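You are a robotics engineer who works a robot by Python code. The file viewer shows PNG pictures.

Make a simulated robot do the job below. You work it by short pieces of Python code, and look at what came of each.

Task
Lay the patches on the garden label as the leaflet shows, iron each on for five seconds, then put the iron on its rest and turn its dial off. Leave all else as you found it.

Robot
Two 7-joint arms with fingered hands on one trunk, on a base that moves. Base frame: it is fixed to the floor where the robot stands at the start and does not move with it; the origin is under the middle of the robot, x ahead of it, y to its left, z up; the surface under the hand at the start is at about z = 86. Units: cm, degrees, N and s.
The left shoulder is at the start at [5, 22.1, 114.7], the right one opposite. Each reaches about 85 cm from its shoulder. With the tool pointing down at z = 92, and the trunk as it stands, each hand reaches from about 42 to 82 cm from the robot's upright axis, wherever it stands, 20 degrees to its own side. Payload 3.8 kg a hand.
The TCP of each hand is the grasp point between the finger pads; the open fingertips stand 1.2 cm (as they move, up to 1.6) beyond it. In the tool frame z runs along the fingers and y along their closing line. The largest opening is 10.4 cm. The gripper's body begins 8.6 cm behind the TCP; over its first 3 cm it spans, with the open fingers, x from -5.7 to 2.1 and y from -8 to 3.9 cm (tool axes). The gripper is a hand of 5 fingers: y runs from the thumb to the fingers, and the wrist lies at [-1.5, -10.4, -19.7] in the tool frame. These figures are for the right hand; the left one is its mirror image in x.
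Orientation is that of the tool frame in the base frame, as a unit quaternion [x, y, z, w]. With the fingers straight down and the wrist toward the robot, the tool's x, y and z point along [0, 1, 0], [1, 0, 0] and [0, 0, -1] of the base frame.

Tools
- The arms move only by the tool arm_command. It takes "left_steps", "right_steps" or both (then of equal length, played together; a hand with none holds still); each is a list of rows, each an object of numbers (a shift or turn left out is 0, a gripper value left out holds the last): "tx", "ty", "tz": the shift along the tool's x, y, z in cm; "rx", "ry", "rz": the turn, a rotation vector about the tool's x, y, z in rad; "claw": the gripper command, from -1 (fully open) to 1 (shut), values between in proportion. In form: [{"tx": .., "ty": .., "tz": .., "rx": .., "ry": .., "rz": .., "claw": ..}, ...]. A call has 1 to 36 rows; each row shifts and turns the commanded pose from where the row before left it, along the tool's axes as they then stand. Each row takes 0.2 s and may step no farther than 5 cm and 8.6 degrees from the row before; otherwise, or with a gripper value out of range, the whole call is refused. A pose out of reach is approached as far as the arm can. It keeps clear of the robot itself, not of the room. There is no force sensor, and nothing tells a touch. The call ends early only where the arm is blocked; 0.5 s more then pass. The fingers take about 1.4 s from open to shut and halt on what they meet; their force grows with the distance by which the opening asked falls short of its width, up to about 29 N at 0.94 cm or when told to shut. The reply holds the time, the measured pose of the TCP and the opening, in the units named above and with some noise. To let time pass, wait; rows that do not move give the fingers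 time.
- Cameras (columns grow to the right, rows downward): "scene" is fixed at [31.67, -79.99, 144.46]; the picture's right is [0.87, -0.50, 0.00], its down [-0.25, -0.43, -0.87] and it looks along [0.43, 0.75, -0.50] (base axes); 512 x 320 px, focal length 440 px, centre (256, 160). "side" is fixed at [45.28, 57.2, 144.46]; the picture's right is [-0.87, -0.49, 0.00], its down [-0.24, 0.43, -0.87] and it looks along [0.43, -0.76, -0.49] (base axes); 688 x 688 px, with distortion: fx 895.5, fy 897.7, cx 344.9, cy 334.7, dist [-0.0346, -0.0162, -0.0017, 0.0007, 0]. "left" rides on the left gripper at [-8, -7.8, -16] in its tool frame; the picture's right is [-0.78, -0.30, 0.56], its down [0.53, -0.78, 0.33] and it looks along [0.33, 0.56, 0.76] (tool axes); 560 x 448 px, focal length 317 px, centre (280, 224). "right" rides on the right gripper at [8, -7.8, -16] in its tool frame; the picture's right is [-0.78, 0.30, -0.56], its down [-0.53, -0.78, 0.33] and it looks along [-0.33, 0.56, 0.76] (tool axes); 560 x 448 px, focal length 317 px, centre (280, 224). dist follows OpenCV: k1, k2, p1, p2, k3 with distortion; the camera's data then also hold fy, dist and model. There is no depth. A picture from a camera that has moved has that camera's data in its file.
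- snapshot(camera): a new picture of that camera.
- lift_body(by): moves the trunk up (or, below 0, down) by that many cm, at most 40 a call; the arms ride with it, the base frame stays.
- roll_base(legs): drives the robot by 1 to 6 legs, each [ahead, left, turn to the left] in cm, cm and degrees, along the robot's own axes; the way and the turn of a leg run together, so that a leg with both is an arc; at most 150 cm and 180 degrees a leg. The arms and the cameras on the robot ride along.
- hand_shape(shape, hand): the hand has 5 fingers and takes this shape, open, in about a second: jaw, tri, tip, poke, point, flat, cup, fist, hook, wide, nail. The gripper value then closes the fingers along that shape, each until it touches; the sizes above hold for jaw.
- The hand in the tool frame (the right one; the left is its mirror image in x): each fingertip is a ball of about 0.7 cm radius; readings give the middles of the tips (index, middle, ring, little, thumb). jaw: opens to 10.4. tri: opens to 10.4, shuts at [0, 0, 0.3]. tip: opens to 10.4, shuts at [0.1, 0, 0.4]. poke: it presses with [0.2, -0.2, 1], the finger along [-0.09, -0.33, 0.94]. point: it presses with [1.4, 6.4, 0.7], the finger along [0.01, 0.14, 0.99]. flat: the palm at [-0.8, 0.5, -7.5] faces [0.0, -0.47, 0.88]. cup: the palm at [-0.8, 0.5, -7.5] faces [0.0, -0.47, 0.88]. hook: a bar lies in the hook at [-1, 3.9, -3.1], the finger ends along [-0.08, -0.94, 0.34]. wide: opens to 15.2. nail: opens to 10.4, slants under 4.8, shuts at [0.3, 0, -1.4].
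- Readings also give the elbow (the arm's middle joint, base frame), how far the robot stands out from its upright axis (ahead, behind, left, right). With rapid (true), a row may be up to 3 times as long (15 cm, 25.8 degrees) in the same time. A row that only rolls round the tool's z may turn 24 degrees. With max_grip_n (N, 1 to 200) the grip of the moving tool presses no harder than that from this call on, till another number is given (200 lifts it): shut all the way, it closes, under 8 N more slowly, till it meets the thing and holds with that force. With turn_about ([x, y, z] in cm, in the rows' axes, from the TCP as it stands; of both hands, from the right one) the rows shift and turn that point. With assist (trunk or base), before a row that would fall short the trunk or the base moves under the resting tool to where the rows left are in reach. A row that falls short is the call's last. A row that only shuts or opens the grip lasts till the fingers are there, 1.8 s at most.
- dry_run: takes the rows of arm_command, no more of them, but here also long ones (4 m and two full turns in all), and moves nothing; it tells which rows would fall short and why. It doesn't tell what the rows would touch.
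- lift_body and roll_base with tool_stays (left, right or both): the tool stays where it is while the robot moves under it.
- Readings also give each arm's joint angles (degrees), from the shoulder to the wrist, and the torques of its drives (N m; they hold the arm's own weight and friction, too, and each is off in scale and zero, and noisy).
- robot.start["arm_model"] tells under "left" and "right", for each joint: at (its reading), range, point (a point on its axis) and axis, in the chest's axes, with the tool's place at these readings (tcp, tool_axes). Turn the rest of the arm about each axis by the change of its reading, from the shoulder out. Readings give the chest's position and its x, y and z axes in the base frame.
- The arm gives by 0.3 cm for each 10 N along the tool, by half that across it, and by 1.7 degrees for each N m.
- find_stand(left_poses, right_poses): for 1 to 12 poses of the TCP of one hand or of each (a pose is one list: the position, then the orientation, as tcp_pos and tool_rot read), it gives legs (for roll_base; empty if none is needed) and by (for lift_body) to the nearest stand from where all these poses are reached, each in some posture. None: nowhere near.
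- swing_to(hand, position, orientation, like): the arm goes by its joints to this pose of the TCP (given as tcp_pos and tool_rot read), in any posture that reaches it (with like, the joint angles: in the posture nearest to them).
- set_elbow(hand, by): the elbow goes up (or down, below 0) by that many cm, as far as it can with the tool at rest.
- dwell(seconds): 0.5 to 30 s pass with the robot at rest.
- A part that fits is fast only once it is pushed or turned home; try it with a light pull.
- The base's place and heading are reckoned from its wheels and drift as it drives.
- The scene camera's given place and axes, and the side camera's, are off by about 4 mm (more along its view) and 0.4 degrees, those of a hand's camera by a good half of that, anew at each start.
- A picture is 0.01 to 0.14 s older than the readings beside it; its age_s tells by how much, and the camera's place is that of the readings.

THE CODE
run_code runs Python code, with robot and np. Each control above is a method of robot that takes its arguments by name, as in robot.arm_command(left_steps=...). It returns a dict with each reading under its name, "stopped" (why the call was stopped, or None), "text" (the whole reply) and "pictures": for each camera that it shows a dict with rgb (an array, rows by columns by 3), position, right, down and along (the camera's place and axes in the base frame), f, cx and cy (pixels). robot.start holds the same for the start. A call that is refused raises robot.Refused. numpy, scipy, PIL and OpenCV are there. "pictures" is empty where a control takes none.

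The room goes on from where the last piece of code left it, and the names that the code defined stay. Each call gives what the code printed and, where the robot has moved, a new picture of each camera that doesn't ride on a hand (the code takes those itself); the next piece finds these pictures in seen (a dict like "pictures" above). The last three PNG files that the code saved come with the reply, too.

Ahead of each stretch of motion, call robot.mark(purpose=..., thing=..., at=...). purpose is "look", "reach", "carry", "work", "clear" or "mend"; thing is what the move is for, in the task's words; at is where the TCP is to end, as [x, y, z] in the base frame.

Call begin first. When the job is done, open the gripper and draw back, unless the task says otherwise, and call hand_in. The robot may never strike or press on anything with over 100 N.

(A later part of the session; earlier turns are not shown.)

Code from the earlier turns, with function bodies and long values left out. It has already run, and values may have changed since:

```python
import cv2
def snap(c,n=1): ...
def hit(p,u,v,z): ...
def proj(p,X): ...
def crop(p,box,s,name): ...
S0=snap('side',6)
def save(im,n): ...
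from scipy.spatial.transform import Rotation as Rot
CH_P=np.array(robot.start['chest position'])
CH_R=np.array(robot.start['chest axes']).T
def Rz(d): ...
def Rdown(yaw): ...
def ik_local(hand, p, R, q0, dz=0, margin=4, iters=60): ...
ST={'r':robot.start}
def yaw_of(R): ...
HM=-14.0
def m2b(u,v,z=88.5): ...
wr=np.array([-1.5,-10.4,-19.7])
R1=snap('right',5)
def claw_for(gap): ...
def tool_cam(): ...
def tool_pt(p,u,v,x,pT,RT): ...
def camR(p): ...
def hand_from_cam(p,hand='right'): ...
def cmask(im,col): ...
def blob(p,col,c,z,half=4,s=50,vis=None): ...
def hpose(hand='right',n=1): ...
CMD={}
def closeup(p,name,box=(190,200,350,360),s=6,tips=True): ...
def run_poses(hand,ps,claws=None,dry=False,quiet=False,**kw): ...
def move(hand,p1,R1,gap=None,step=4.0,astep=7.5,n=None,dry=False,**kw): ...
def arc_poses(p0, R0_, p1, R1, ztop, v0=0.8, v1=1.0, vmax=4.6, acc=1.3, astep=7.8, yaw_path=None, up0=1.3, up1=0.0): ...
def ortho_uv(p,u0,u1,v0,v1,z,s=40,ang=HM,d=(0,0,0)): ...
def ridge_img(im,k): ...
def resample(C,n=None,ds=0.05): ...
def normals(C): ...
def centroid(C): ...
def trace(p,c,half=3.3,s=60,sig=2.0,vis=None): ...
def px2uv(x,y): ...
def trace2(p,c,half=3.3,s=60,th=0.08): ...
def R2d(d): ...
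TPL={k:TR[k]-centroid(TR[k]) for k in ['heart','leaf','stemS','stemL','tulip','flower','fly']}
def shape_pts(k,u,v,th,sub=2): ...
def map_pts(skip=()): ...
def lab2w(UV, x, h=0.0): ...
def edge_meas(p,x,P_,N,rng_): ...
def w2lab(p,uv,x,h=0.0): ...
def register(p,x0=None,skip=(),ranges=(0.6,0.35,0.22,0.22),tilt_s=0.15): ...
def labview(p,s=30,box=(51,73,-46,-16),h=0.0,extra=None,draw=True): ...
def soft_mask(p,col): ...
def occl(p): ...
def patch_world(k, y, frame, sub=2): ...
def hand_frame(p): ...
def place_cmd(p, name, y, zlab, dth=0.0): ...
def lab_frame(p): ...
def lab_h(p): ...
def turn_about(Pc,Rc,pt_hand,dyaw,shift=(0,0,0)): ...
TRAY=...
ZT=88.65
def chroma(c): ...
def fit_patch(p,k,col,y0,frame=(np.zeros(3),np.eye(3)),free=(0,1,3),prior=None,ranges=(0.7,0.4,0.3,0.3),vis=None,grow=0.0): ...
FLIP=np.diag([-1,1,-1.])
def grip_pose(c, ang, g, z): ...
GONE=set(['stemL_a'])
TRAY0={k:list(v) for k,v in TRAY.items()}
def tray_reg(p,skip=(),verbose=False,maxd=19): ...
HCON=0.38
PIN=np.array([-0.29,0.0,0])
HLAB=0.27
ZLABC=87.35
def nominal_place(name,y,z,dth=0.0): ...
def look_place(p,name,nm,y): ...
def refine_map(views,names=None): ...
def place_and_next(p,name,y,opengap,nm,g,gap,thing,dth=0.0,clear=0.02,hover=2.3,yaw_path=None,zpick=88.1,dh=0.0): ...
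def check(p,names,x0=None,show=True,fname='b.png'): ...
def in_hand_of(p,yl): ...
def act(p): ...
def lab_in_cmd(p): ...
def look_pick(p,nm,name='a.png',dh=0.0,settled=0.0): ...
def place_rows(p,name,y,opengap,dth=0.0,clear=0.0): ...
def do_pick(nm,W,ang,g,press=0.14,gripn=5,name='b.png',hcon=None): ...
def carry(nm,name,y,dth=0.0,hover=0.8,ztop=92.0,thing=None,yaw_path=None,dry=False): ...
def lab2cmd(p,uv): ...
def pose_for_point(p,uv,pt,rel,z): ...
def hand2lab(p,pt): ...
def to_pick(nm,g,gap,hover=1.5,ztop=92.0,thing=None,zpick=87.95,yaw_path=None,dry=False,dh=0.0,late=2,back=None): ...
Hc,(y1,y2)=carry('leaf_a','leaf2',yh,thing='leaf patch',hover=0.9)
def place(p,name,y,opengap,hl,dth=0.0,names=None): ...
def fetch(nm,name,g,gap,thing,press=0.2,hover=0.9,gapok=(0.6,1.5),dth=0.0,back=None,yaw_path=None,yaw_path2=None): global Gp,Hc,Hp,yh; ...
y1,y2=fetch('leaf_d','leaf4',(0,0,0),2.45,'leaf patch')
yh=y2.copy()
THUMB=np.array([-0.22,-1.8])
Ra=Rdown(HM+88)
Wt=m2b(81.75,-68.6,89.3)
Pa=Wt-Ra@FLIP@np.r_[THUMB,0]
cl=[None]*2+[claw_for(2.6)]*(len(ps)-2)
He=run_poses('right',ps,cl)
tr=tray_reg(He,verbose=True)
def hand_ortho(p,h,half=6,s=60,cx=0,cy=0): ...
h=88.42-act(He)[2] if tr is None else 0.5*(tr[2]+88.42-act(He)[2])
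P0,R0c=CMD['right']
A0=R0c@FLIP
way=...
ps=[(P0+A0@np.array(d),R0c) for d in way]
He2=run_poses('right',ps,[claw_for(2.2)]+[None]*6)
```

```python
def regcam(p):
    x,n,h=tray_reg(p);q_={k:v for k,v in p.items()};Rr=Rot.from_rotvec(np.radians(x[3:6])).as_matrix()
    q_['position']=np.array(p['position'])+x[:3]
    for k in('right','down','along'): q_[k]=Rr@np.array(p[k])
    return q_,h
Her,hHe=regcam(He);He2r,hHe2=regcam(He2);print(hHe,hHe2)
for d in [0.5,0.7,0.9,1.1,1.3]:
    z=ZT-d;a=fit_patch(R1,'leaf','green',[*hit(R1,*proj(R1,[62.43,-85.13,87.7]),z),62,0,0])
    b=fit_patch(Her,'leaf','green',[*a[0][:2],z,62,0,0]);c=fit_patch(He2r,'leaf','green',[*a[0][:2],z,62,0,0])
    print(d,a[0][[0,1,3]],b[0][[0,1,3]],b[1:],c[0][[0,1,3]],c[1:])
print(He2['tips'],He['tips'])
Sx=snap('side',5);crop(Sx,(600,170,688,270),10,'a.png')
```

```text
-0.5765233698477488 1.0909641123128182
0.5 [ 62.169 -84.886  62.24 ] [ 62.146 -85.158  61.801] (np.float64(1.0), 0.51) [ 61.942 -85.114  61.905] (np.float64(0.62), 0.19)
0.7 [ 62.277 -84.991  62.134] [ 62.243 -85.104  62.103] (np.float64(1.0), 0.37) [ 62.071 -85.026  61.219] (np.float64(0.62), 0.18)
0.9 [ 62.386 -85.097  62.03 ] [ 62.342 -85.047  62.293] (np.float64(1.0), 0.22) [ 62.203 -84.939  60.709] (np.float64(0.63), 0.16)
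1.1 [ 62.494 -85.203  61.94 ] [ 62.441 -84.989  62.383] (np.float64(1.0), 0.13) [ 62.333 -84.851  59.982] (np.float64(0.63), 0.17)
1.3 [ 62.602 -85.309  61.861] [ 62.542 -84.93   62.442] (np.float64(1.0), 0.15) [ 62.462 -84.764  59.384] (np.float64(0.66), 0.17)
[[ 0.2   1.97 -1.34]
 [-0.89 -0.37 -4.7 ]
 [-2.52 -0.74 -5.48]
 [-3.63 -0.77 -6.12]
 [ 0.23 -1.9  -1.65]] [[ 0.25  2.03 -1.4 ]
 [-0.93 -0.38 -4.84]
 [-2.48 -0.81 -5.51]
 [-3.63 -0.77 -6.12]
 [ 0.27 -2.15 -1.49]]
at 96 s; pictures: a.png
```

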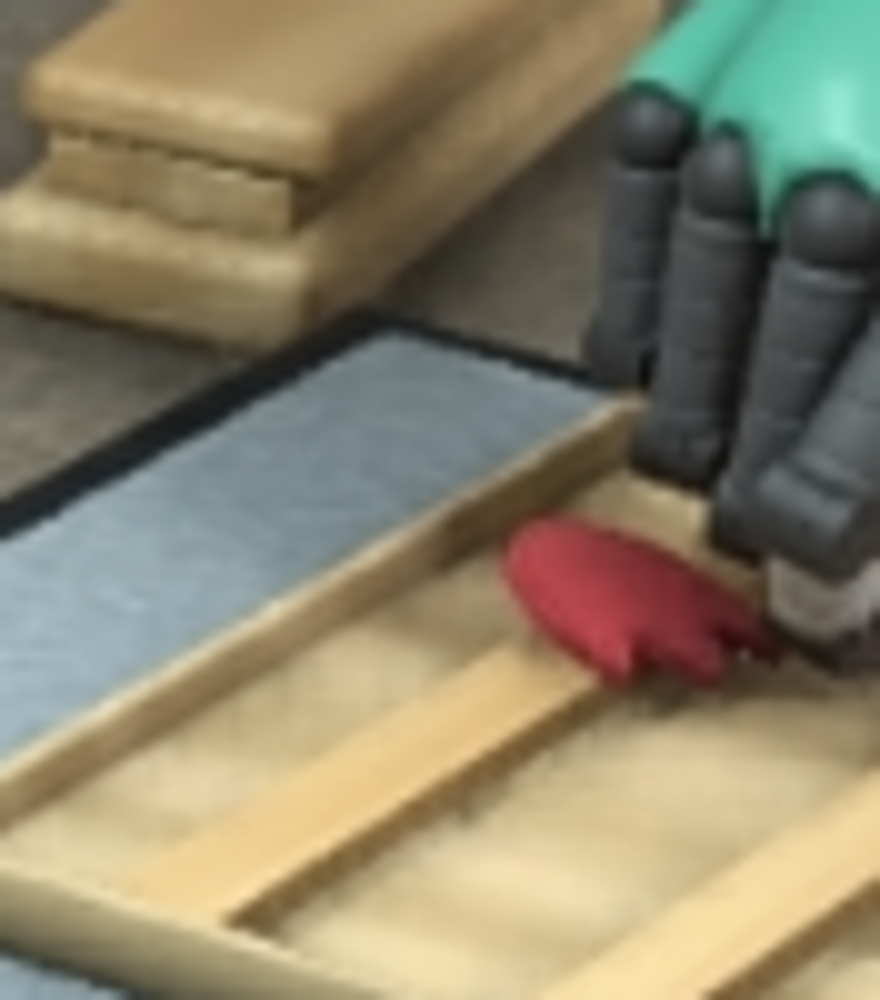

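```python
yl,fr,res=fit_patch(He2,'leaf','green',[0.2,-0.3,0.2,76,0,0],hand_frame(He2));print(yl,fr,res)
P0,R0c=CMD['right'];A0=R0c@FLIP;TE=np.array([-0.2,-1.6,0])
def thumb_at(xy,dz,dyaw):
    R=Rz(dyaw)@R0c;return P0+A0@np.array([xy[0],xy[1],dz])-R@FLIP@TE,R
ax=R2d(yl[3])[:,0];nf=np.array([ax[1],-ax[0]])
t0=yl[:2]-1.42*ax+0.98*nf;print('thumb start',t0)
way=[((0.05,-1.7),0.35,2),(t0,0.35,6),(t0,0.0,6),(t0,-0.3,6),(t0+[-0.4,0.02],-0.3,6),(t0+[-0.8,0.1],-0.3,6),(t0+[-1.15,0.25],-0.3,6)]
ps=[thumb_at(*w) for w in way]
print(run_poses('right',ps,dry=True)[:200])
```

```text
[ 0.214 -0.358  0.2   76.276  0.     0.   ] 0.63 0.17
thumb start [ 0.83 -1.97]
every row is in reach
right fingertips at the last pose, as now bent (base frame): [[62.1, -82.4, 88.4], [62.8, -84.9, 91.7], [64.3, -85.4, 92.5], [65.3, -85.7, 93.2], [61.4, -86.2, 88.6]]
at 96 s; pictures: scene, side
```

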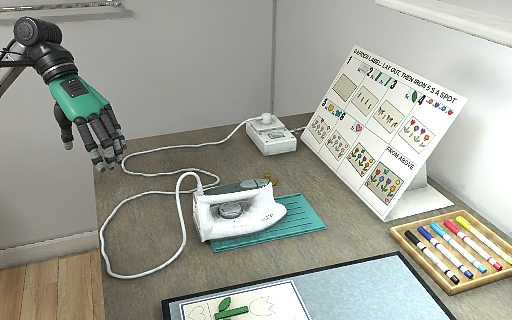

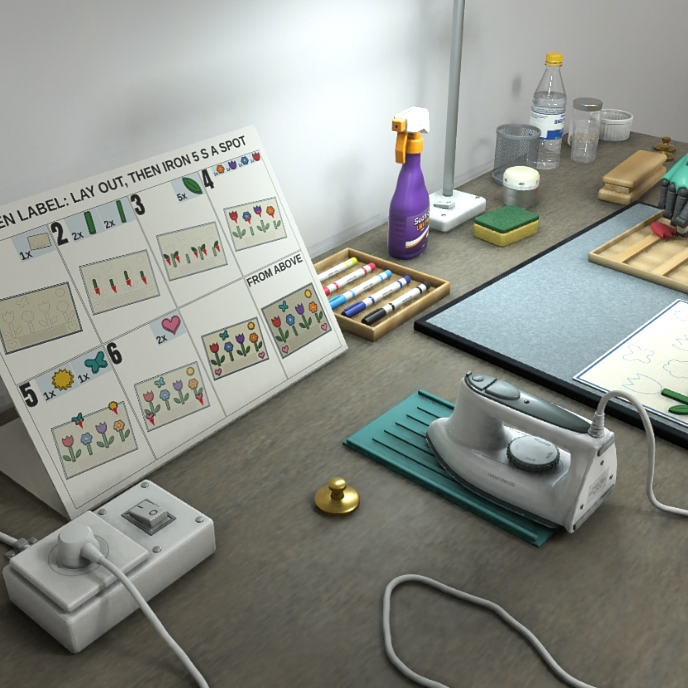

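```python
TE=np.array([-0.2,-1.78,0]);way[0]=((0.05,-1.85),0.35,2)
ps=[thumb_at(*w) for w in way]
robot.mark(purpose='work',thing='leaf patch between the ribs',at=list(map(float,ps[-1][0])))
He3=run_poses('right',ps,[claw_for(2.6)]+[None]*6);print(ST['r']['right_joint torques'])
tr=tray_reg(He3);print(tr,88.42-act(He3)[2])
save(np.hstack([hand_ortho(He3,1.3),hand_ortho(He3,0.55)]),'a.png');closeup(He3,'b.png',s=5,tips=False);
```

```text
t=98.2 cmd [ 61.873 -84.17   87.18 ] yaw 80.0 | err cam [0.165 0.009 0.009] read [ 0.047  0.03  -0.03 ] rot [ 0.137 -0.15   0.158] gap 2.54 tips [ 0.24  1.94 -1.39  0.22 -2.08 -1.48] q=[71.6, 46.9, -38.0, 34.6, 90.7, -98.4, -97.7]
[14.11, 4.19, 3.8, 2.91, 0.47, -0.19, -0.1]
(array([-0.325, -0.131,  0.097, -0.02 ,  0.043, -0.112]), 5, np.float64(1.3632133677469227)) 1.2502825396782953
at 98 s; pictures: scene, side, a.png, b.png
```

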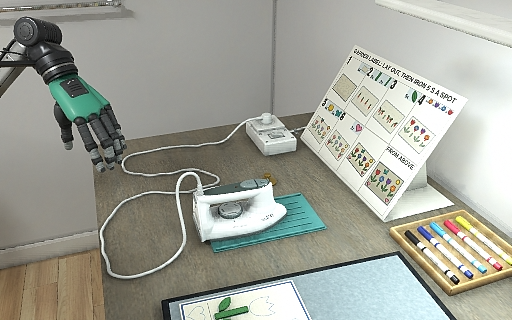

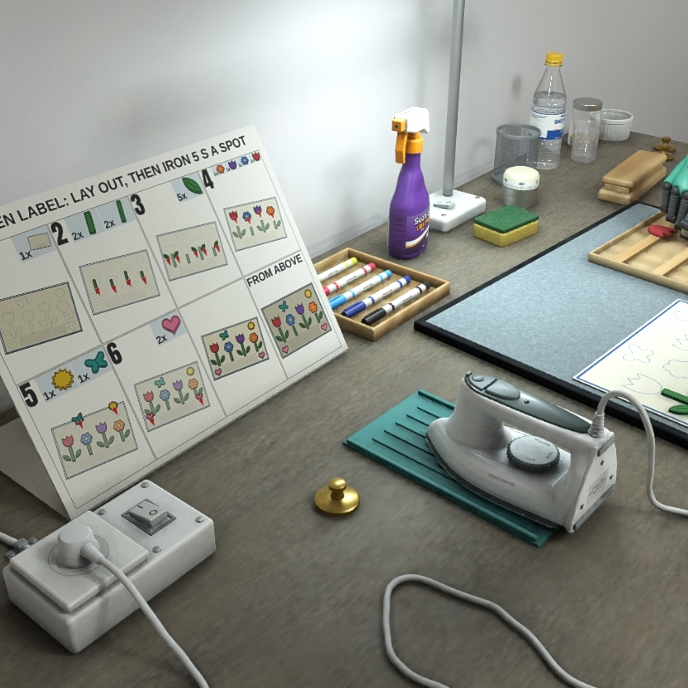

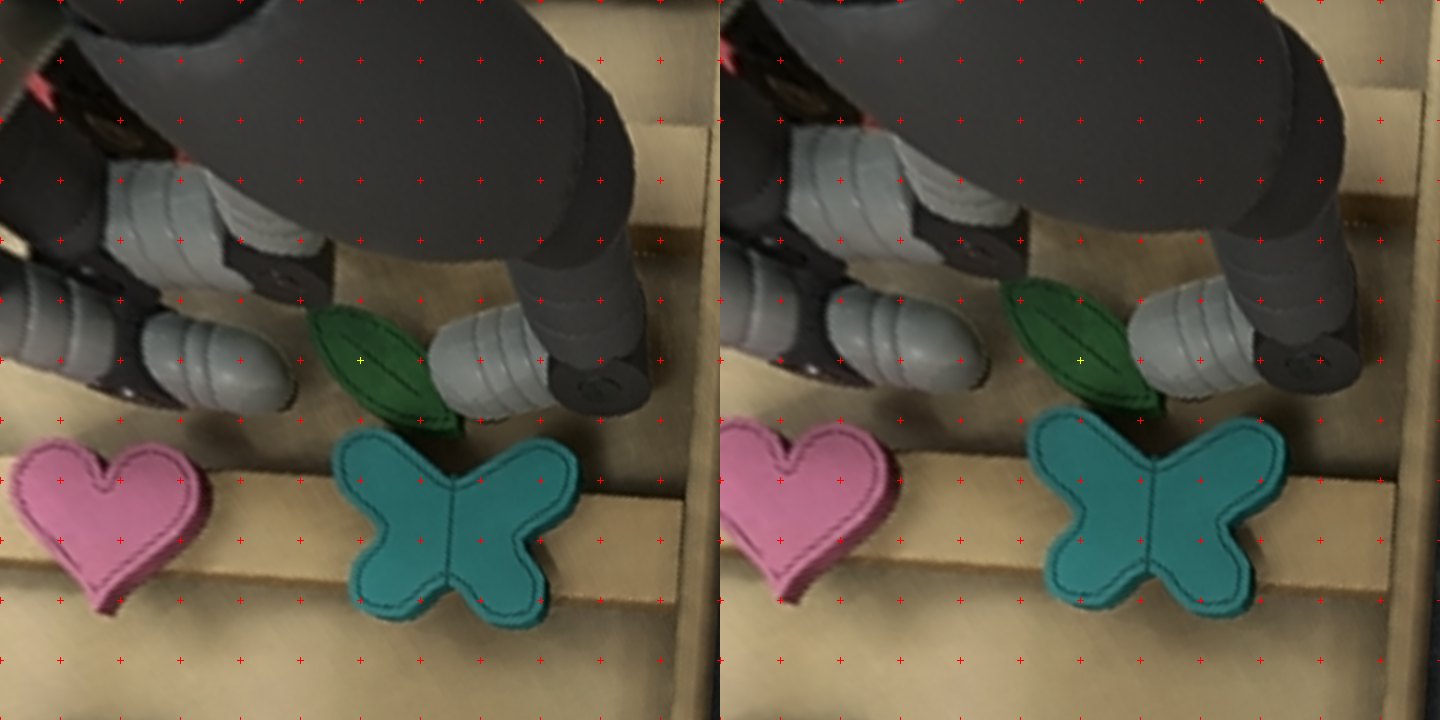

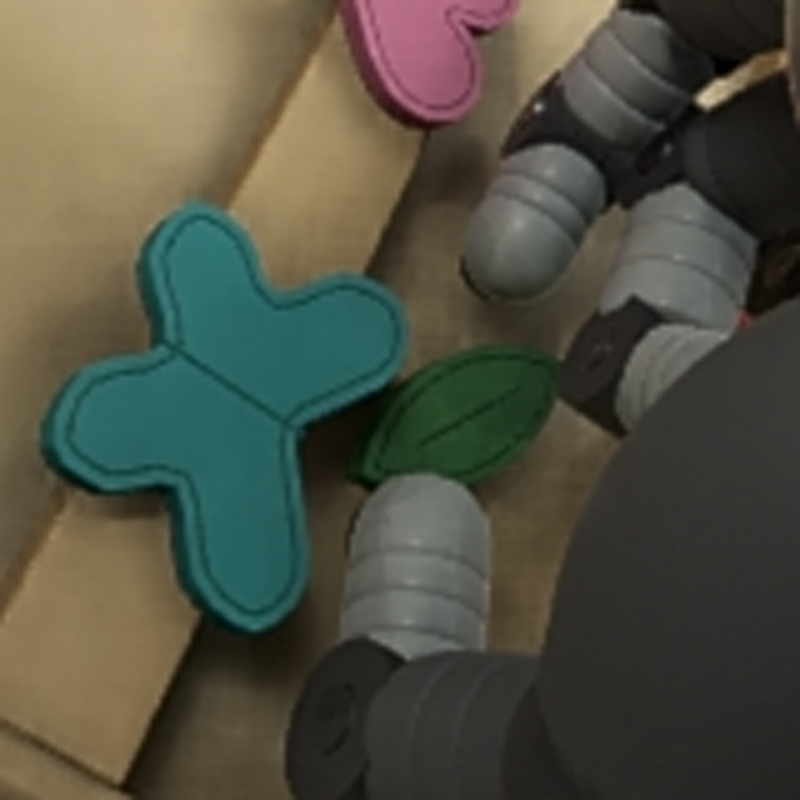

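```python
P0,R0c=CMD['right'];A0=R0c@FLIP
way=[(-0.08,0.35,0),(-0.15,0.7,0),(-0.15,0.95,0),(0.1,0.7,0),(0.45,0.45,0)]
ps=[(P0+A0@np.array(d),R0c) for d in way]
robot.mark(purpose='work',thing='leaf patch between the ribs',at=list(map(float,ps[-1][0])))
He4=run_poses('right',ps);print(ST['r']['right_joint torques'])
tr=tray_reg(He4);print(tr,88.42-act(He4)[2])
vis=[];yl,fr,res=fit_patch(He4,'leaf','green',[-0.3,0,0.48,33,0,0],hand_frame(He4),vis=vis);print(yl,fr,res)
save(np.hstack([hand_ortho(He4,0.6,s=40),vis[0]]),'a.png')
```

```text
t=99.6 cmd [ 62.395 -83.805  87.18 ] yaw 80.0 | err cam [-0.011  0.183  0.137] read [ 0.115 -0.005  0.04 ] rot [ 0.319 -0.009  0.21 ] gap 2.67 tips [ 0.14  2.07 -1.35  0.22 -2.08 -1.48] q=[73.2, 45.3, -38.4, 31.9, 89.8, -98.5, -98.4]
[14.82, 4.45, 3.3, 3.66, 0.12, 0.19, -0.16]
(array([-0.174, -0.243, -0.044,  0.012,  0.028, -0.14 ]), 5, np.float64(1.3770920444629553)) 1.1515139339430362
[-0.333  0.105  0.48  36.783  0.     0.   ] 0.86 0.2
at 100 s; pictures: scene, side, a.png
```

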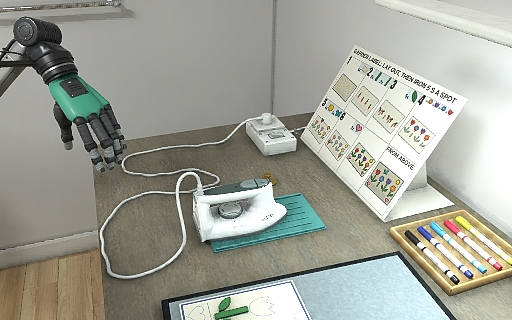

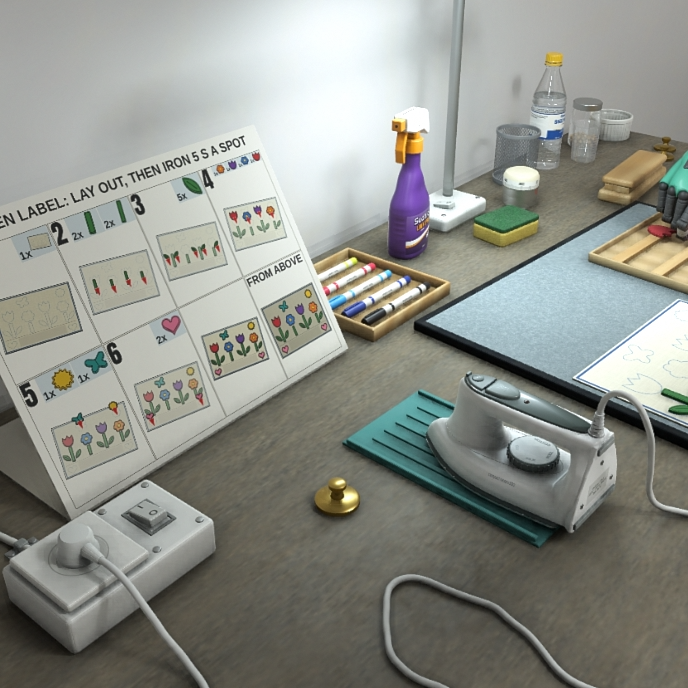

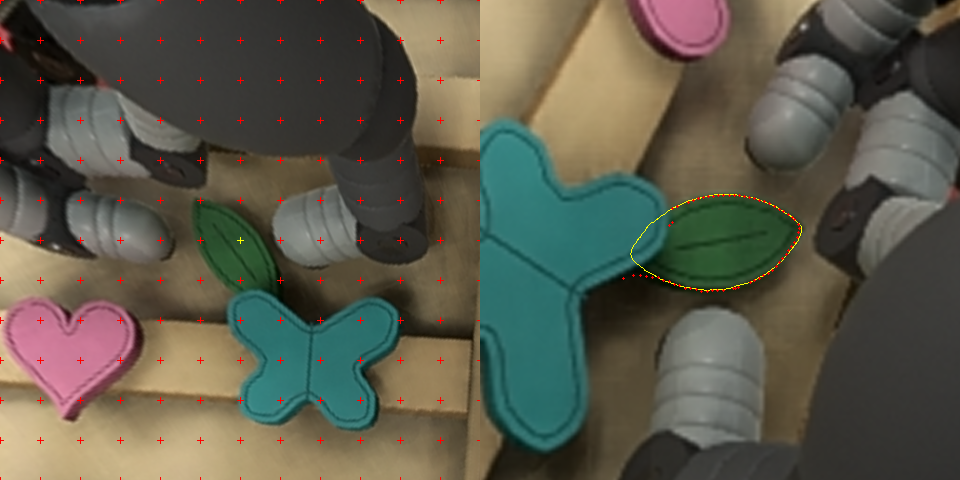

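```python
P0,R0c=CMD['right'];A0=R0c@FLIP
robot.mark(purpose='reach',thing='leaf patch between the ribs',at=list(map(float,P0)))
Ge=run_poses('right',[(P0,R0c)],[1.0],max_grip_n=5);print(ST['r']['right_joint torques'])
vis=[]
for a0 in (5,20,35):
    yl,fr,res=fit_patch(Ge,'leaf','green',[-0.3,0,0.45,a0,0,0],hand_frame(Ge),vis=vis);print(yl,fr,res)
save(np.hstack([hand_ortho(Ge,0.6,s=40),vis[1]]),'a.png')
```

```text
t=100.7 cmd [ 62.395 -83.805  87.18 ] yaw 80.0 | err cam [ 0.052  0.035 -0.05 ] read [ 0.145 -0.025  0.03 ] rot [0.099 0.066 0.173] gap 1.31 tips [ 0.32  1.3  -1.41  0.2  -1.47 -1.54] q=[73.2, 45.2, -38.4, 31.9, 89.7, -98.4, -98.3]
[14.55, 3.84, 3.35, 3.17, 0.35, -0.07, -0.13]
[-0.432 -0.045  0.45  29.902  0.     0.   ] 0.63 0.3
[-0.431 -0.045  0.45  29.889  0.     0.   ] 0.63 0.3
[-0.431 -0.044  0.45  29.89   0.     0.   ] 0.63 0.3
at 101 s; pictures: scene, side, a.png
```

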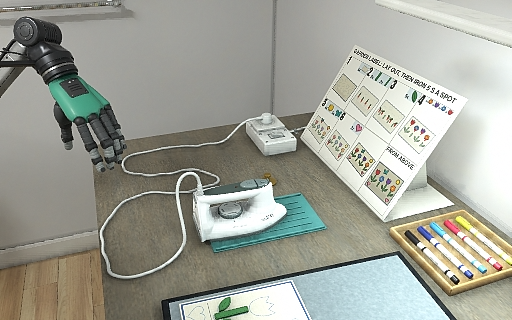

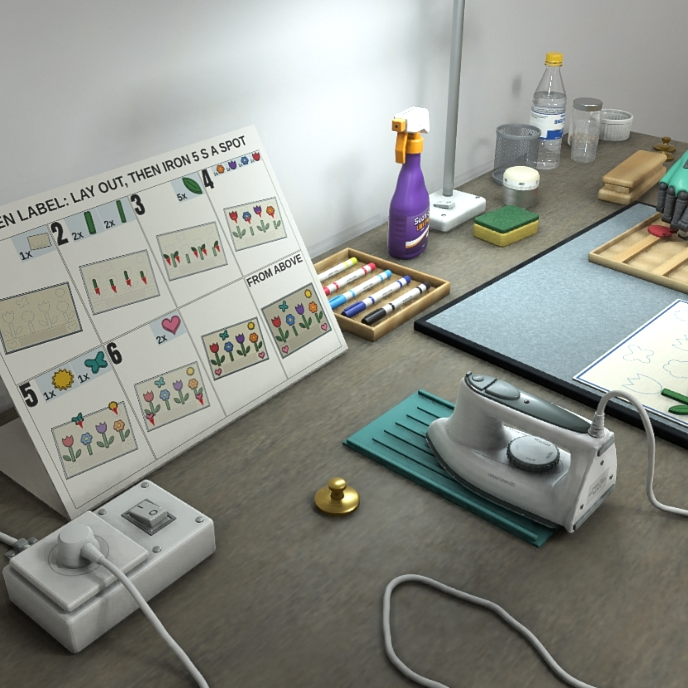

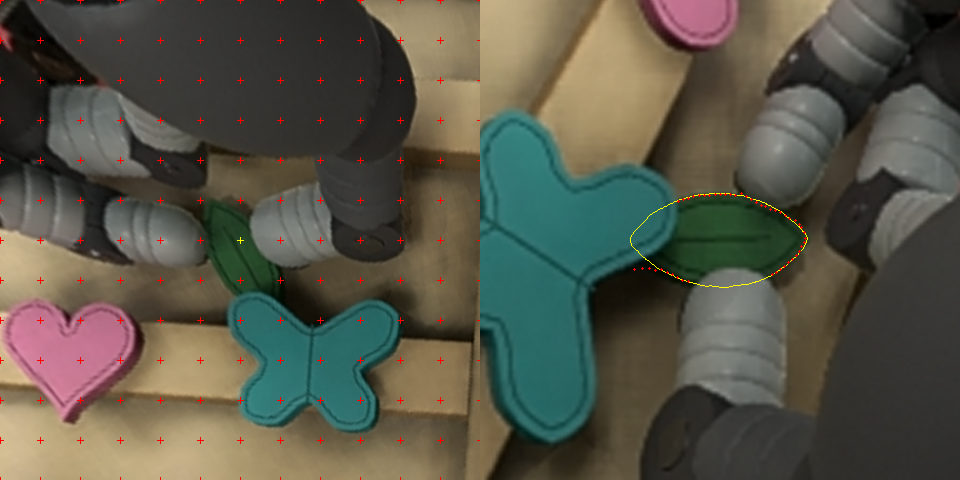

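```python
ps=[(P0+A0@np.array(d),R0c) for d in [(0.3,0,0.25),(0.5,0,0.6),(0.5,0,1.4),(0.4,0.1,2.4)]]
robot.mark(purpose='carry',thing='leaf patch',at=[47.6,-55.5,87.3])
Ge2=run_poses('right',ps)
vis=[];yl2,fr,res=fit_patch(Ge2,'leaf','green',yl,hand_frame(Ge2),free=(0,1,2,3,4,5),prior={0:(yl[0],0.15),1:(yl[1],0.1),2:(0.3,0.1),3:(yl[3],15),4:(0,8),5:(0,15)},vis=vis);print(yl2,fr,res)
save(np.hstack([closeup(Ge2,None,s=3,tips=False),vis[0]]),'a.png')
print(carry('leaf_e','leaf5',yl2,dry=True)[:300])
```

```text
t=102.0 cmd [ 62.806 -83.776  89.58 ] yaw 80.0 | err cam [ 0.108  0.066 -0.358] read [ 0.154  0.046 -0.17 ] rot [ 0.217  0.013 -0.032] gap 0.62 tips [ 0.33  0.96 -1.35  0.2  -1.32 -1.5 ] q=[75.6, 45.3, -38.2, 32.2, 88.9, -100.2, -96.8]
[ -1.08    0.005   0.294   3.077 -10.682   0.402] 0.79 0.16
every row is in reach
right fingertips at the last pose, as now bent (base frame): [[48.8, -55.6, 89.2], [48.4, -57.2, 93.3], [49.0, -58.8, 94.1], [49.5, -59.8, 94.7], [46.9, -56.7, 89.4]]
at 102 s; pictures: scene, side, a.png
```

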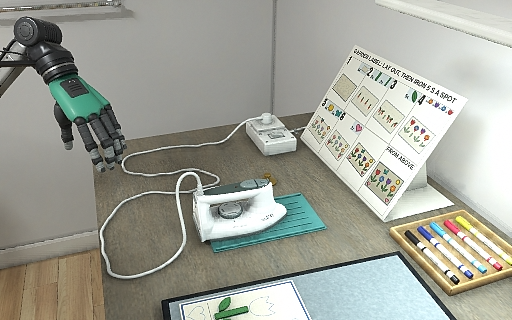

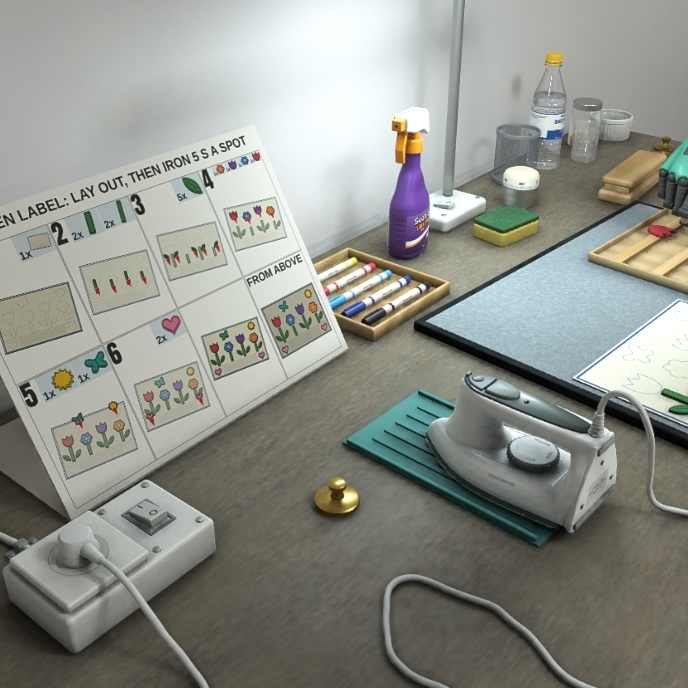

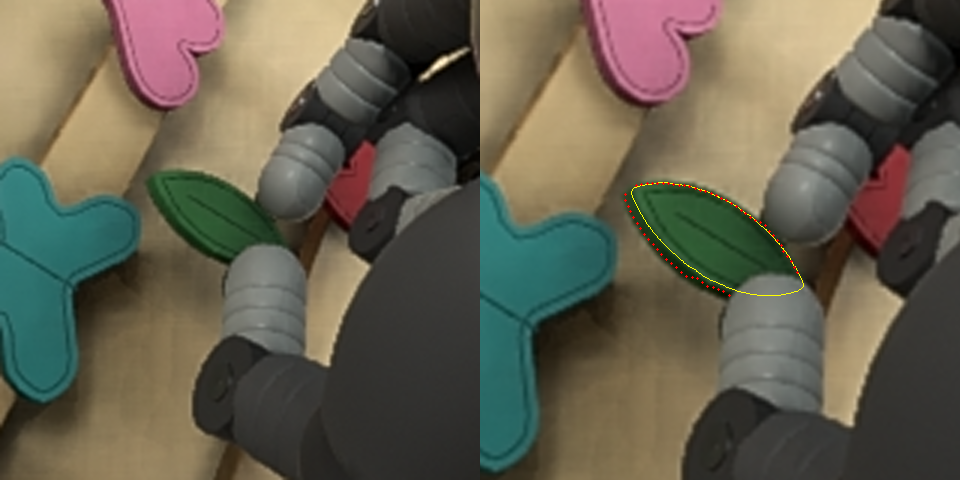

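```python
p=hpose('right',3);r_=robot.snapshot(camera='right');print(r_['taken'],r_['text'])
vis=[]
for q_ in (Ge2,p):
    print(fit_patch(q_,'leaf','green',yl2,hand_frame(q_),free=(0,1,2,3,4,5),prior={1:(0,0.1),2:(0.3,0.3),4:(0,8),5:(0,15)},vis=vis))
    print(fit_patch(q_,'leaf','green',[-1.08,0,0.3,3,0,0],hand_frame(q_),free=(0,1,2,3)))
save(np.hstack(vis),'a.png')
```

```text
taken
(array([ -1.071,   0.016,   0.271,   2.841, -10.457,   0.114]), np.float64(0.79), 0.17)
(array([-0.736,  0.472, -0.613,  3.233,  0.   ,  0.   ]), np.float64(0.82), 0.28)
(array([-1.066,  0.013,  0.269,  2.247, -9.88 , -0.397]), np.float64(0.79), 0.16)
(array([-0.761,  0.433, -0.541,  3.04 ,  0.   ,  0.   ]), np.float64(0.83), 0.31)
at 102 s; pictures: a.png
```

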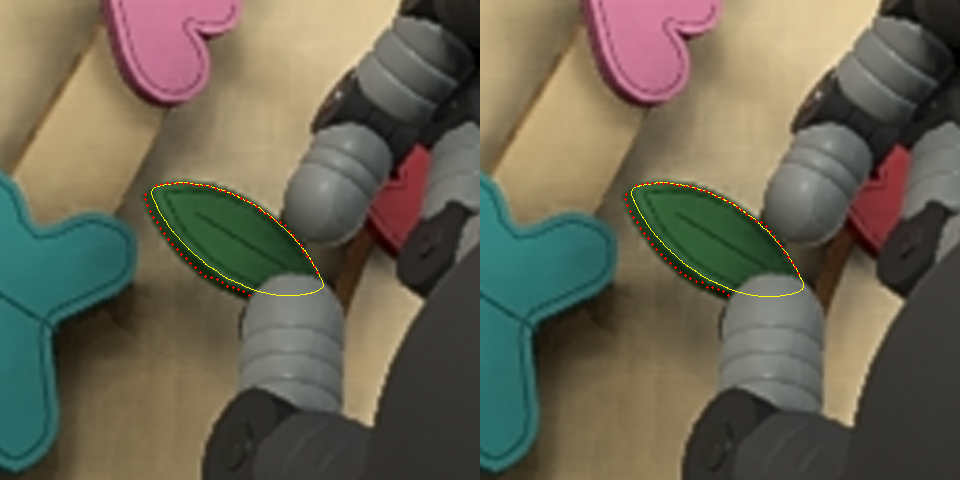

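```python
def carry(nm,name,y,dth=0.0,hover=0.8,ztop=92.0,thing=None,yaw_path=None,dry=False,up0=1.3,**kw):
    P1,R1=nominal_place(name,y,ZLABC-0.15+hover,dth)
    ps=arc_poses(*CMD['right'],P1,R1,ztop,v1=0.5,up0=up0,up1=1.0,yaw_path=yaw_path)
    t_=run_poses('right',ps,dry=True)
    if dry: return t_
    assert t_.startswith('every'),t_
    robot.mark(purpose='carry',thing=thing or name,at=[float(P1[0]),float(P1[1]),ZLABC-HLAB])
    p=run_poses('right',ps,**kw);GONE.add(nm)
    return p,look_place(p,name,nm,y)
yh=np.array([-1.07,0.0,0.27,3,0,0])
Hc,(y1,y2)=carry('leaf_e','leaf5',yh,thing='leaf patch',hover=1.0,ztop=90.6,up0=0.0,max_grip_n=3.5)
```

```text
t=104.8 cmd [ 48.167 -56.304  88.2  ] yaw 31.4 | err cam [-0.046  0.184 -0.134] read [-0.067  0.094 -0.07 ] rot [0.04  0.064 0.311] gap 0.62 tips [ 0.42  0.89 -1.41  0.22 -1.36 -1.51] q=[36.7, 72.9, -39.6, 135.5, 56.7, -60.2, 26.8]
reg (array([ 0.401,  0.049, -0.214,  0.258, -0.032,  0.097]), np.int64(1161), np.float64(0.008043409231826311)) label h -0.92
flat fit [-1.068 -0.076  0.27   1.514] 0.55 0.24
tilt fit [-1.07  -0.058  0.233  3.752 -1.862  2.576] 0.58 0.1
at 105 s; pictures: scene, side, a.png
```

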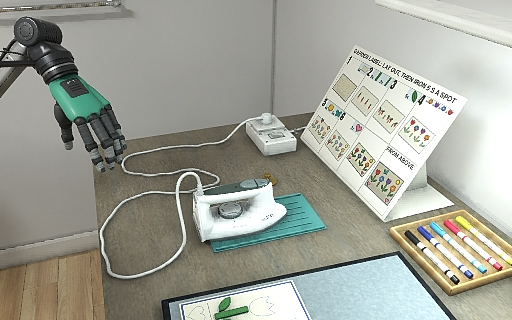

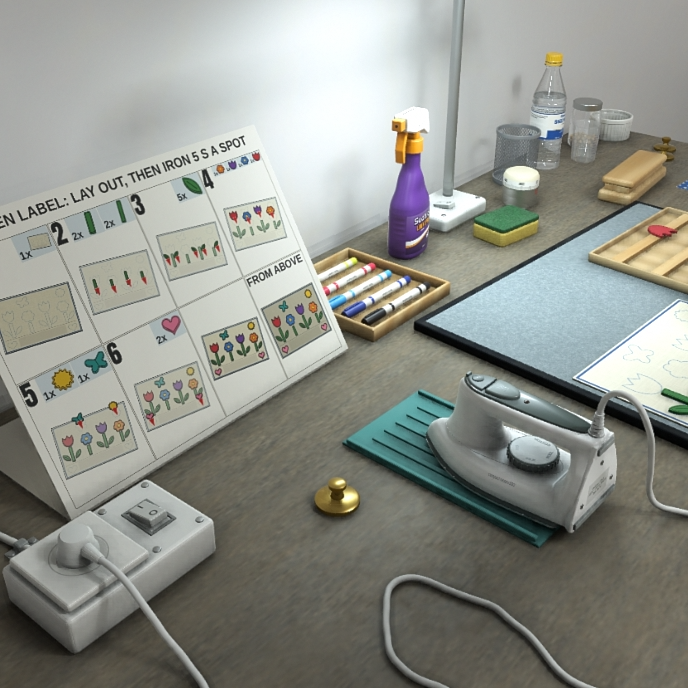

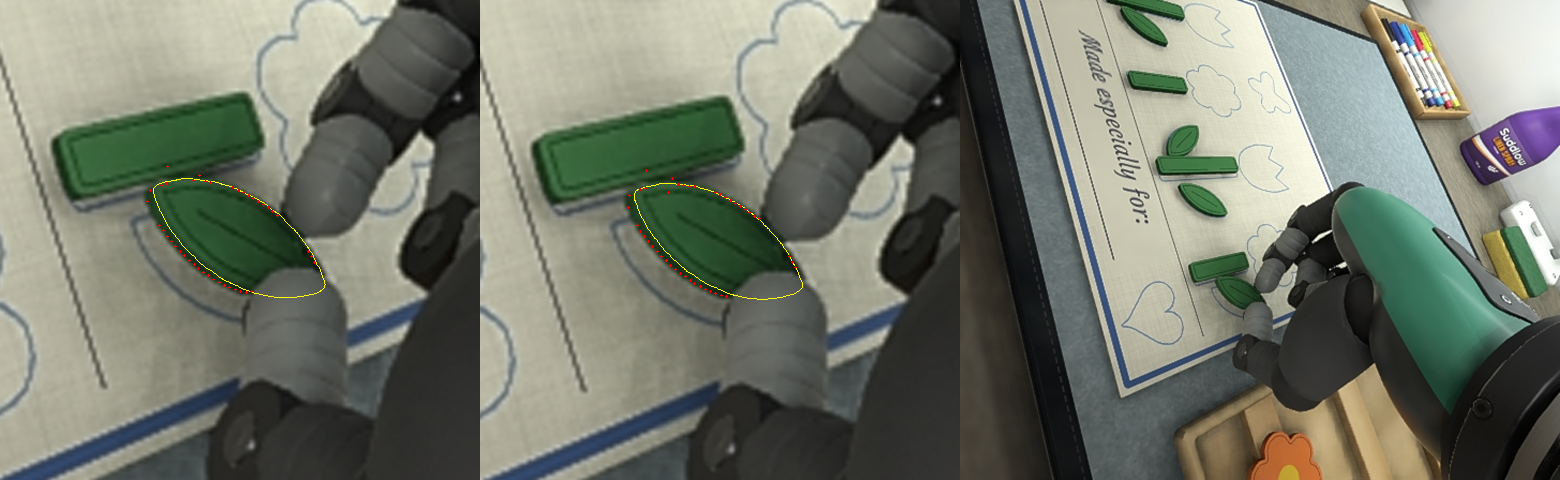

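```python
yh=y2.copy();yh[3]=2.8
Dp=place(Hc,'leaf5',yh,1.4,0.02,names=['stem2','stem3','leaf3','leaf4','stem4','leaf5'])
```

```text
place leaf5 [ 48.352 -56.654  87.26 ] dyaw -0.2 shift [ 0.185 -0.351 -0.94 ]
t=106.7 cmd [ 48.352 -56.654  87.26 ] yaw 31.2 | err cam [ 0.062  0.095 -0.059] read [-0.022  0.054 -0.06 ] rot [ 0.031 -0.01   0.528] gap 1.41 tips [ 0.32  1.46 -1.24  0.31 -1.47 -1.52] q=[35.6, 73.5, -39.9, 134.5, 56.3, -58.2, 26.0]
reg (array([ 0.473,  0.122, -0.189,  0.258, -0.022,  0.044]), np.int64(1052), np.float64(0.007586464571796431)) label h -0.03
  stem2: du -0.02 dv -0.14 dth 1.2 seen 0.95 res 0.08
  stem3: du 0.02 dv 0.29 dth -1.5 seen 0.73 res 0.13
  leaf3: du 0.00 dv -0.06 dth -3.7 seen 0.97 res 0.38
  leaf4: du -0.01 dv 0.03 dth 1.6 seen 0.84 res 0.13
  stem4: du -0.05 dv 0.09 dth -0.7 seen 0.6 res 0.07
  leaf5: du 0.12 dv -0.12 dth -2.0 seen 0.7 res 0.09
at 107 s; pictures: scene, side, b.png
```

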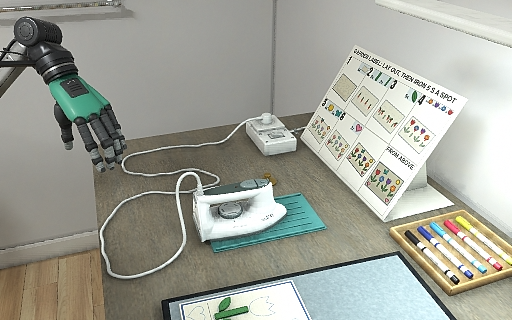

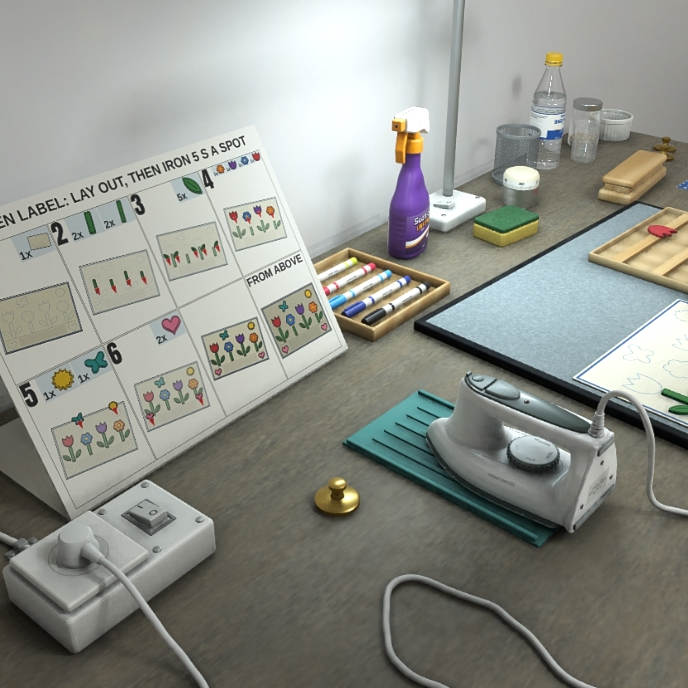

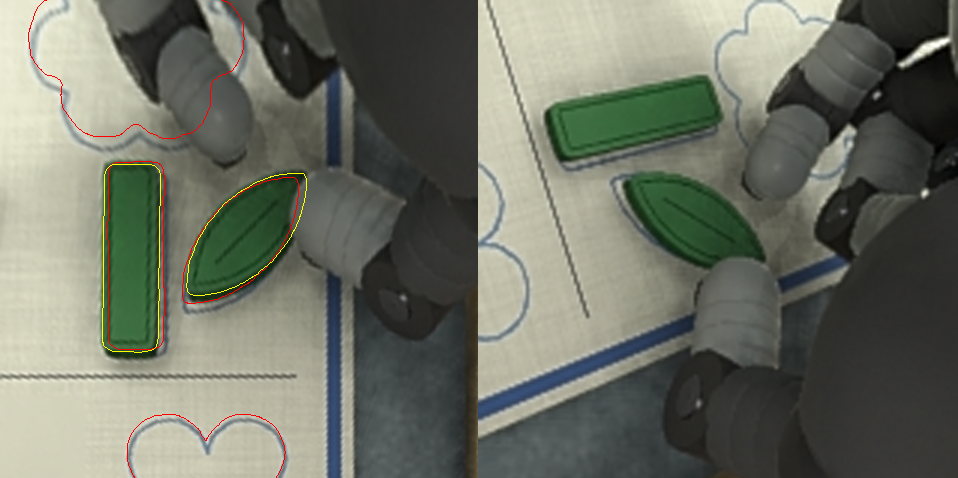

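```python
def sim_path(q,ps,hand='right'):
    bx,by,bh=ST['r']['robot x, y, heading'];out=[];chp=np.array(ST['r']['chest position']);chR=np.array(ST['r']['chest axes']).T
    for p,R in ps:
        pl=CH_R@(chR.T@(p-chp))+CH_P;Rl=CH_R@chR.T@R
        q,e=ik_local(hand,pl,Rl,q,margin=1);out.append((q,e))
    return out
def long_dry(wps):
    p0,R0_=CMD['right'];ps=[]
    for (p1,y0,y1) in wps:
        n=max(2,int(np.ceil(abs(y1-y0)/14)))
        for k in range(1,n+1): ps.append((p0+(np.array(p1)-p0)*k/n,Rdown(y0+(y1-y0)*k/n)))
        p0=np.array(p1,float)
    return ps
for phi,(ya,yb) in {142:(-72.4,128),90:(-124.4,76),-90:(55.6,-104),115:(-99,101)}.items():
    ps=long_dry([([66.2,-80.7,88.5],31.2,ya),([58.2,-36.3,87.5],ya,yb)])
    print(phi,len(ps),run_poses('right',ps,dry=True).split('\n')[0][:330])
    o=sim_path(ST['r']['right_joint angles'],ps);n1=max(2,int(np.ceil(abs(ya-31.2)/14)))
    print('   ',np.round(o[n1-1][0]),np.round(o[-1][0]),round(max(e for q,e in o),2))
```

```text
142 23 every row is in reach
    [  59.   44.  -40.   80.   21. -102.   84.] [ 74.   9. -59.  57.  93. -95. -84.] 0.01
90 27 every row is in reach
    [  86.   30.  -73.   39.   46. -112.  127.] [ 84.  31. -84.  90.  91. -54. -22.] 0.01
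-90 14 every row is in reach
    [ 66.  51. -39.  52.  93. -81. -66.] [  96.  -13. -104.   45.   87. -114.  160.] 0.01
115 25 every row is in reach
    [  66.   34.  -40.   64.   15. -113.  101.] [ 69.  19. -58.  76.  87. -80. -55.] 0.02
at 107 s; pictures: scene, side
```

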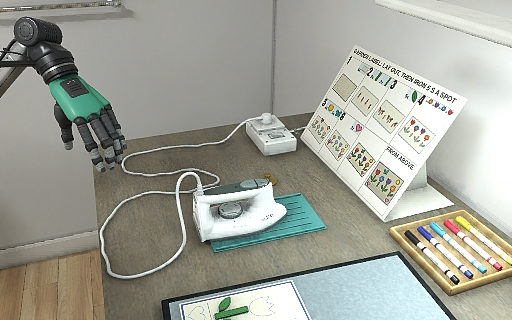

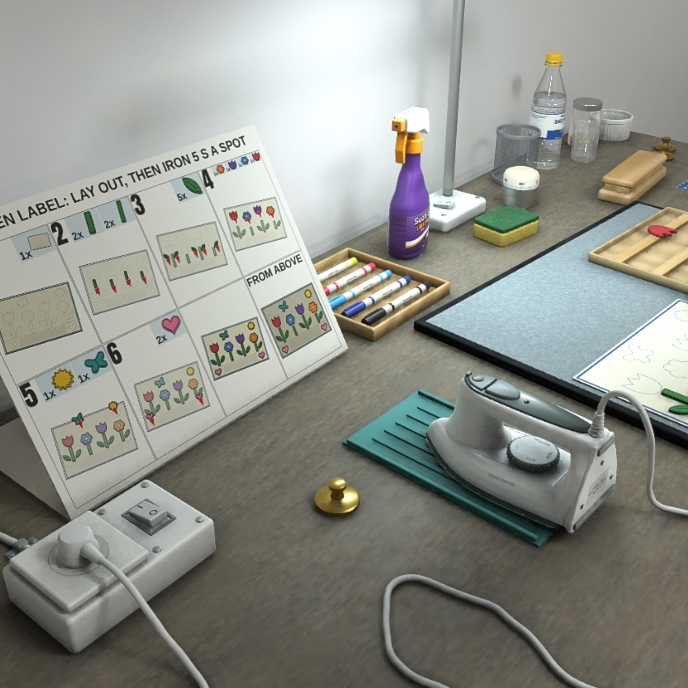

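```python
C=TPL['tulip']
for x in [-0.4,0,0.3,0.6,0.9,1.2]:
    m=np.abs(C[:,0]-x)<0.04;print(x,C[m,1].min(),C[m,1].max())
vis=[]
for S_ in (S0,snap('side',4)):
    m=cmask(S_['rgb'],'red')[215:245,640:688];rr,cc=np.nonzero(m);print(hit(S_,cc.mean()+640,rr.mean()+215,88.6),m.sum())
g=(0.45,0,0)
Hp,(W,ang)=to_pick('red',g,4.8,thing='red tulip patch',hover=2.0,yaw_path=-124.4-31.2,ztop=92.5)
```

```text
-0.4 -1.7544571867855794 1.7738924681941945
0 -1.8647266606378494 1.879851011736207
0.3 -1.9050866813287755 1.9190571362633584
0.6 -1.9331344774622998 1.9188044931687287
0.9 -1.8935282983029182 1.9179473465552377
1.2 -1.865792370204499 1.8806704483451888
[ 66.14  -82.764  88.6  ] 202
[ 66.289 -82.662  88.6  ] 203
t=112.2 cmd [ 65.531 -80.08   89.95 ] yaw -124.4 | err cam [ 0.077  0.009 -0.236] read [ 0.309  0.04  -0.23 ] rot [ 0.106 -0.062  0.535] gap 4.91 tips [ 0.08  3.07 -1.28  0.04 -3.18 -1.4 ] q=[90.4, 33.0, -83.2, 44.4, 56.5, -112.7, 130.5]
red h reg None h pose -1.3 in hand [ -0.768   0.256  -1.297 368.658] 0.99 0.44 -> world [ 66.092 -80.768  88.591] 154.2 moved [-0.13 -0.02]
at 112 s; pictures: scene, side, a.png
```

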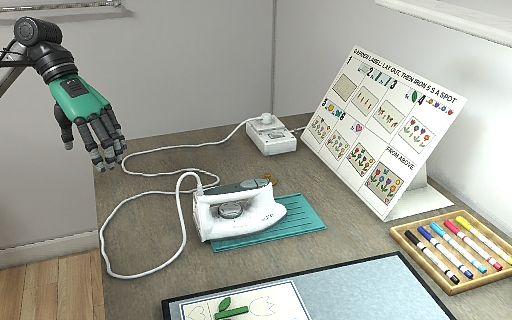

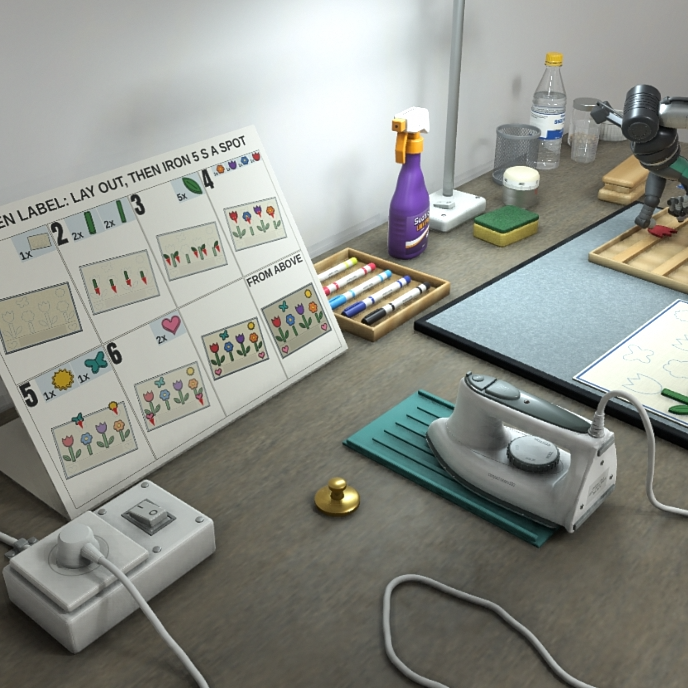

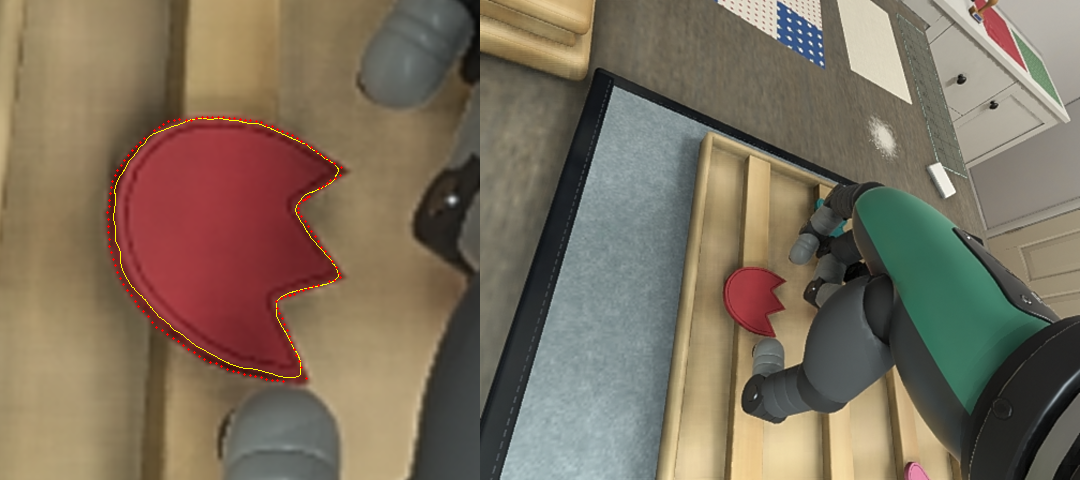

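```python
TRAY['red'][2:]=[W[0],W[1],ang]
g=(0.55,0,0)
Gp,yh=do_pick('red',W,ang,g,press=0.17)
```

```text
Traceback (most recent call last):
  File "code72", line 4, in <module>
    Gp,yh=do_pick('red',W,ang,g,press=0.17)
          ~~~~~~~^^^^^^^^^^^^^^^^^^^^^^^^^^
  File "code43", line 24, in do_pick
    p=run_poses('right',ps,[None,None,None,1.0],max_grip_n=gripn);print('torques',ST['r']['right_joint torques'],'act z',round(act(p)[2],2))
  File "code23", line 10, in run_poses
    upd(robot.arm_command(**{hand+'_steps':rows},**kw)); CMD[hand]=ps[-1]
        ~~~~~~~~~~~~~~~~~^^^^^^^^^^^^^^^^^^^^^^^^^^^^^
Refused: row 1 steps farther than a row can; nothing moved
at 112 s; pictures: scene, side
```

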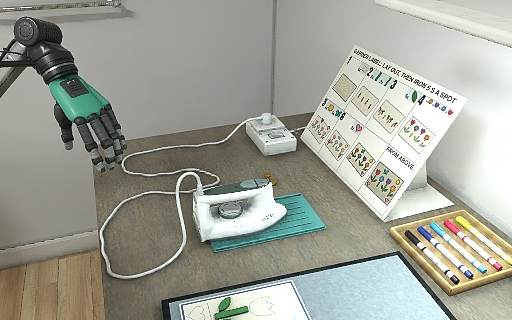

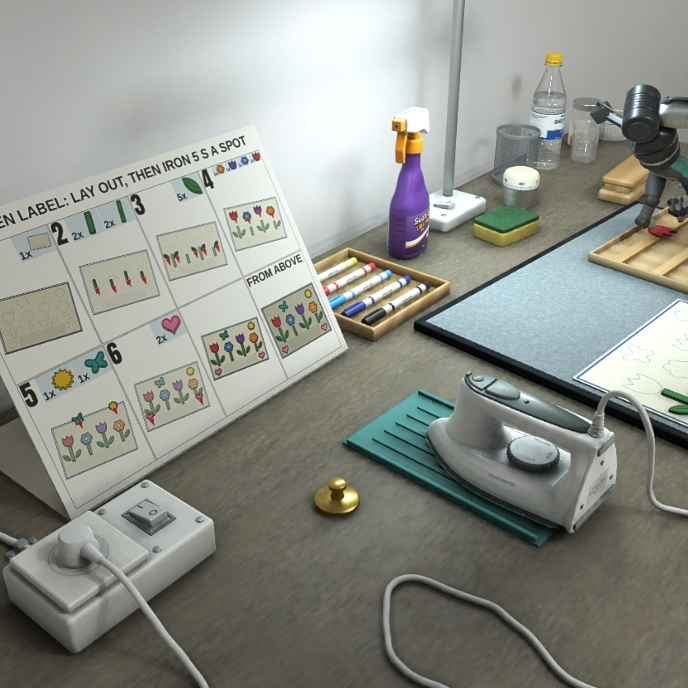

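```python
def do_pick(nm,W,ang,g,press=0.14,gripn=5,name='b.png',hcon=None):
    hcon=HCON if hcon is None else hcon
    P1,R1=grip_pose(W,ang,g,W[2]-hcon-press);P0,R0_=CMD['right']
    mid=P1+[0,0,(P0[2]-P1[2])*0.5];dy=(yaw_of(R1)-yaw_of(R0_)+180)%360-180;pre=[]
    if abs(dy)>5: pre=[((P0+P1)/2*[1,1,0]+[0,0,P0[2]*0.8+P1[2]*0.2],Rz(dy/2)@R0_)]
    ps=pre+[(mid,R1),(P1+[0,0,0.1],R1),(P1,R1),(P1,R1)]
    p=run_poses('right',ps,[None]*(len(ps)-1)+[1.0],max_grip_n=gripn);print('torques',ST['r']['right_joint torques'],'act z',round(act(p)[2],2))
    k,col=TRAY[nm][:2];vis=[];t=PIN[:2]-R2d(-g[2])@np.array(g[:2])
    tr=tray_reg(p,skip=[nm])
    y,fr,res=fit_patch(p,k,col,[t[0],t[1],hcon+0.04,-g[2],0,0],hand_frame(p),vis=vis)
    print('held',y[:4],fr,res,'h',None if tr is None else round(tr[2],2))
    save(np.hstack([vis[0],closeup(p,None,s=3,tips=False)]),name);return p,y
Gp,yh=do_pick('red',W,ang,g,press=0.17)
```

```text
t=114.3 cmd [ 65.336 -80.403  88.041] yaw -115.8 | err cam [ 0.072 -0.036 -0.239] read [ 0.044  0.053 -0.101] rot [ 0.084 -0.068  0.235] gap 3.54 tips [ 0.16  2.4  -1.39  0.19 -2.62 -1.62] q=[88.1, 37.9, -83.7, 53.6, 55.0, -109.3, 127.4]
torques [17.42, 1.05, 5.5, 0.64, -0.74, -0.03, 0.01] act z 87.87
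held [-0.942  0.107  0.42   0.723] 0.89 0.66 h None
at 114 s; pictures: scene, side, b.png
```

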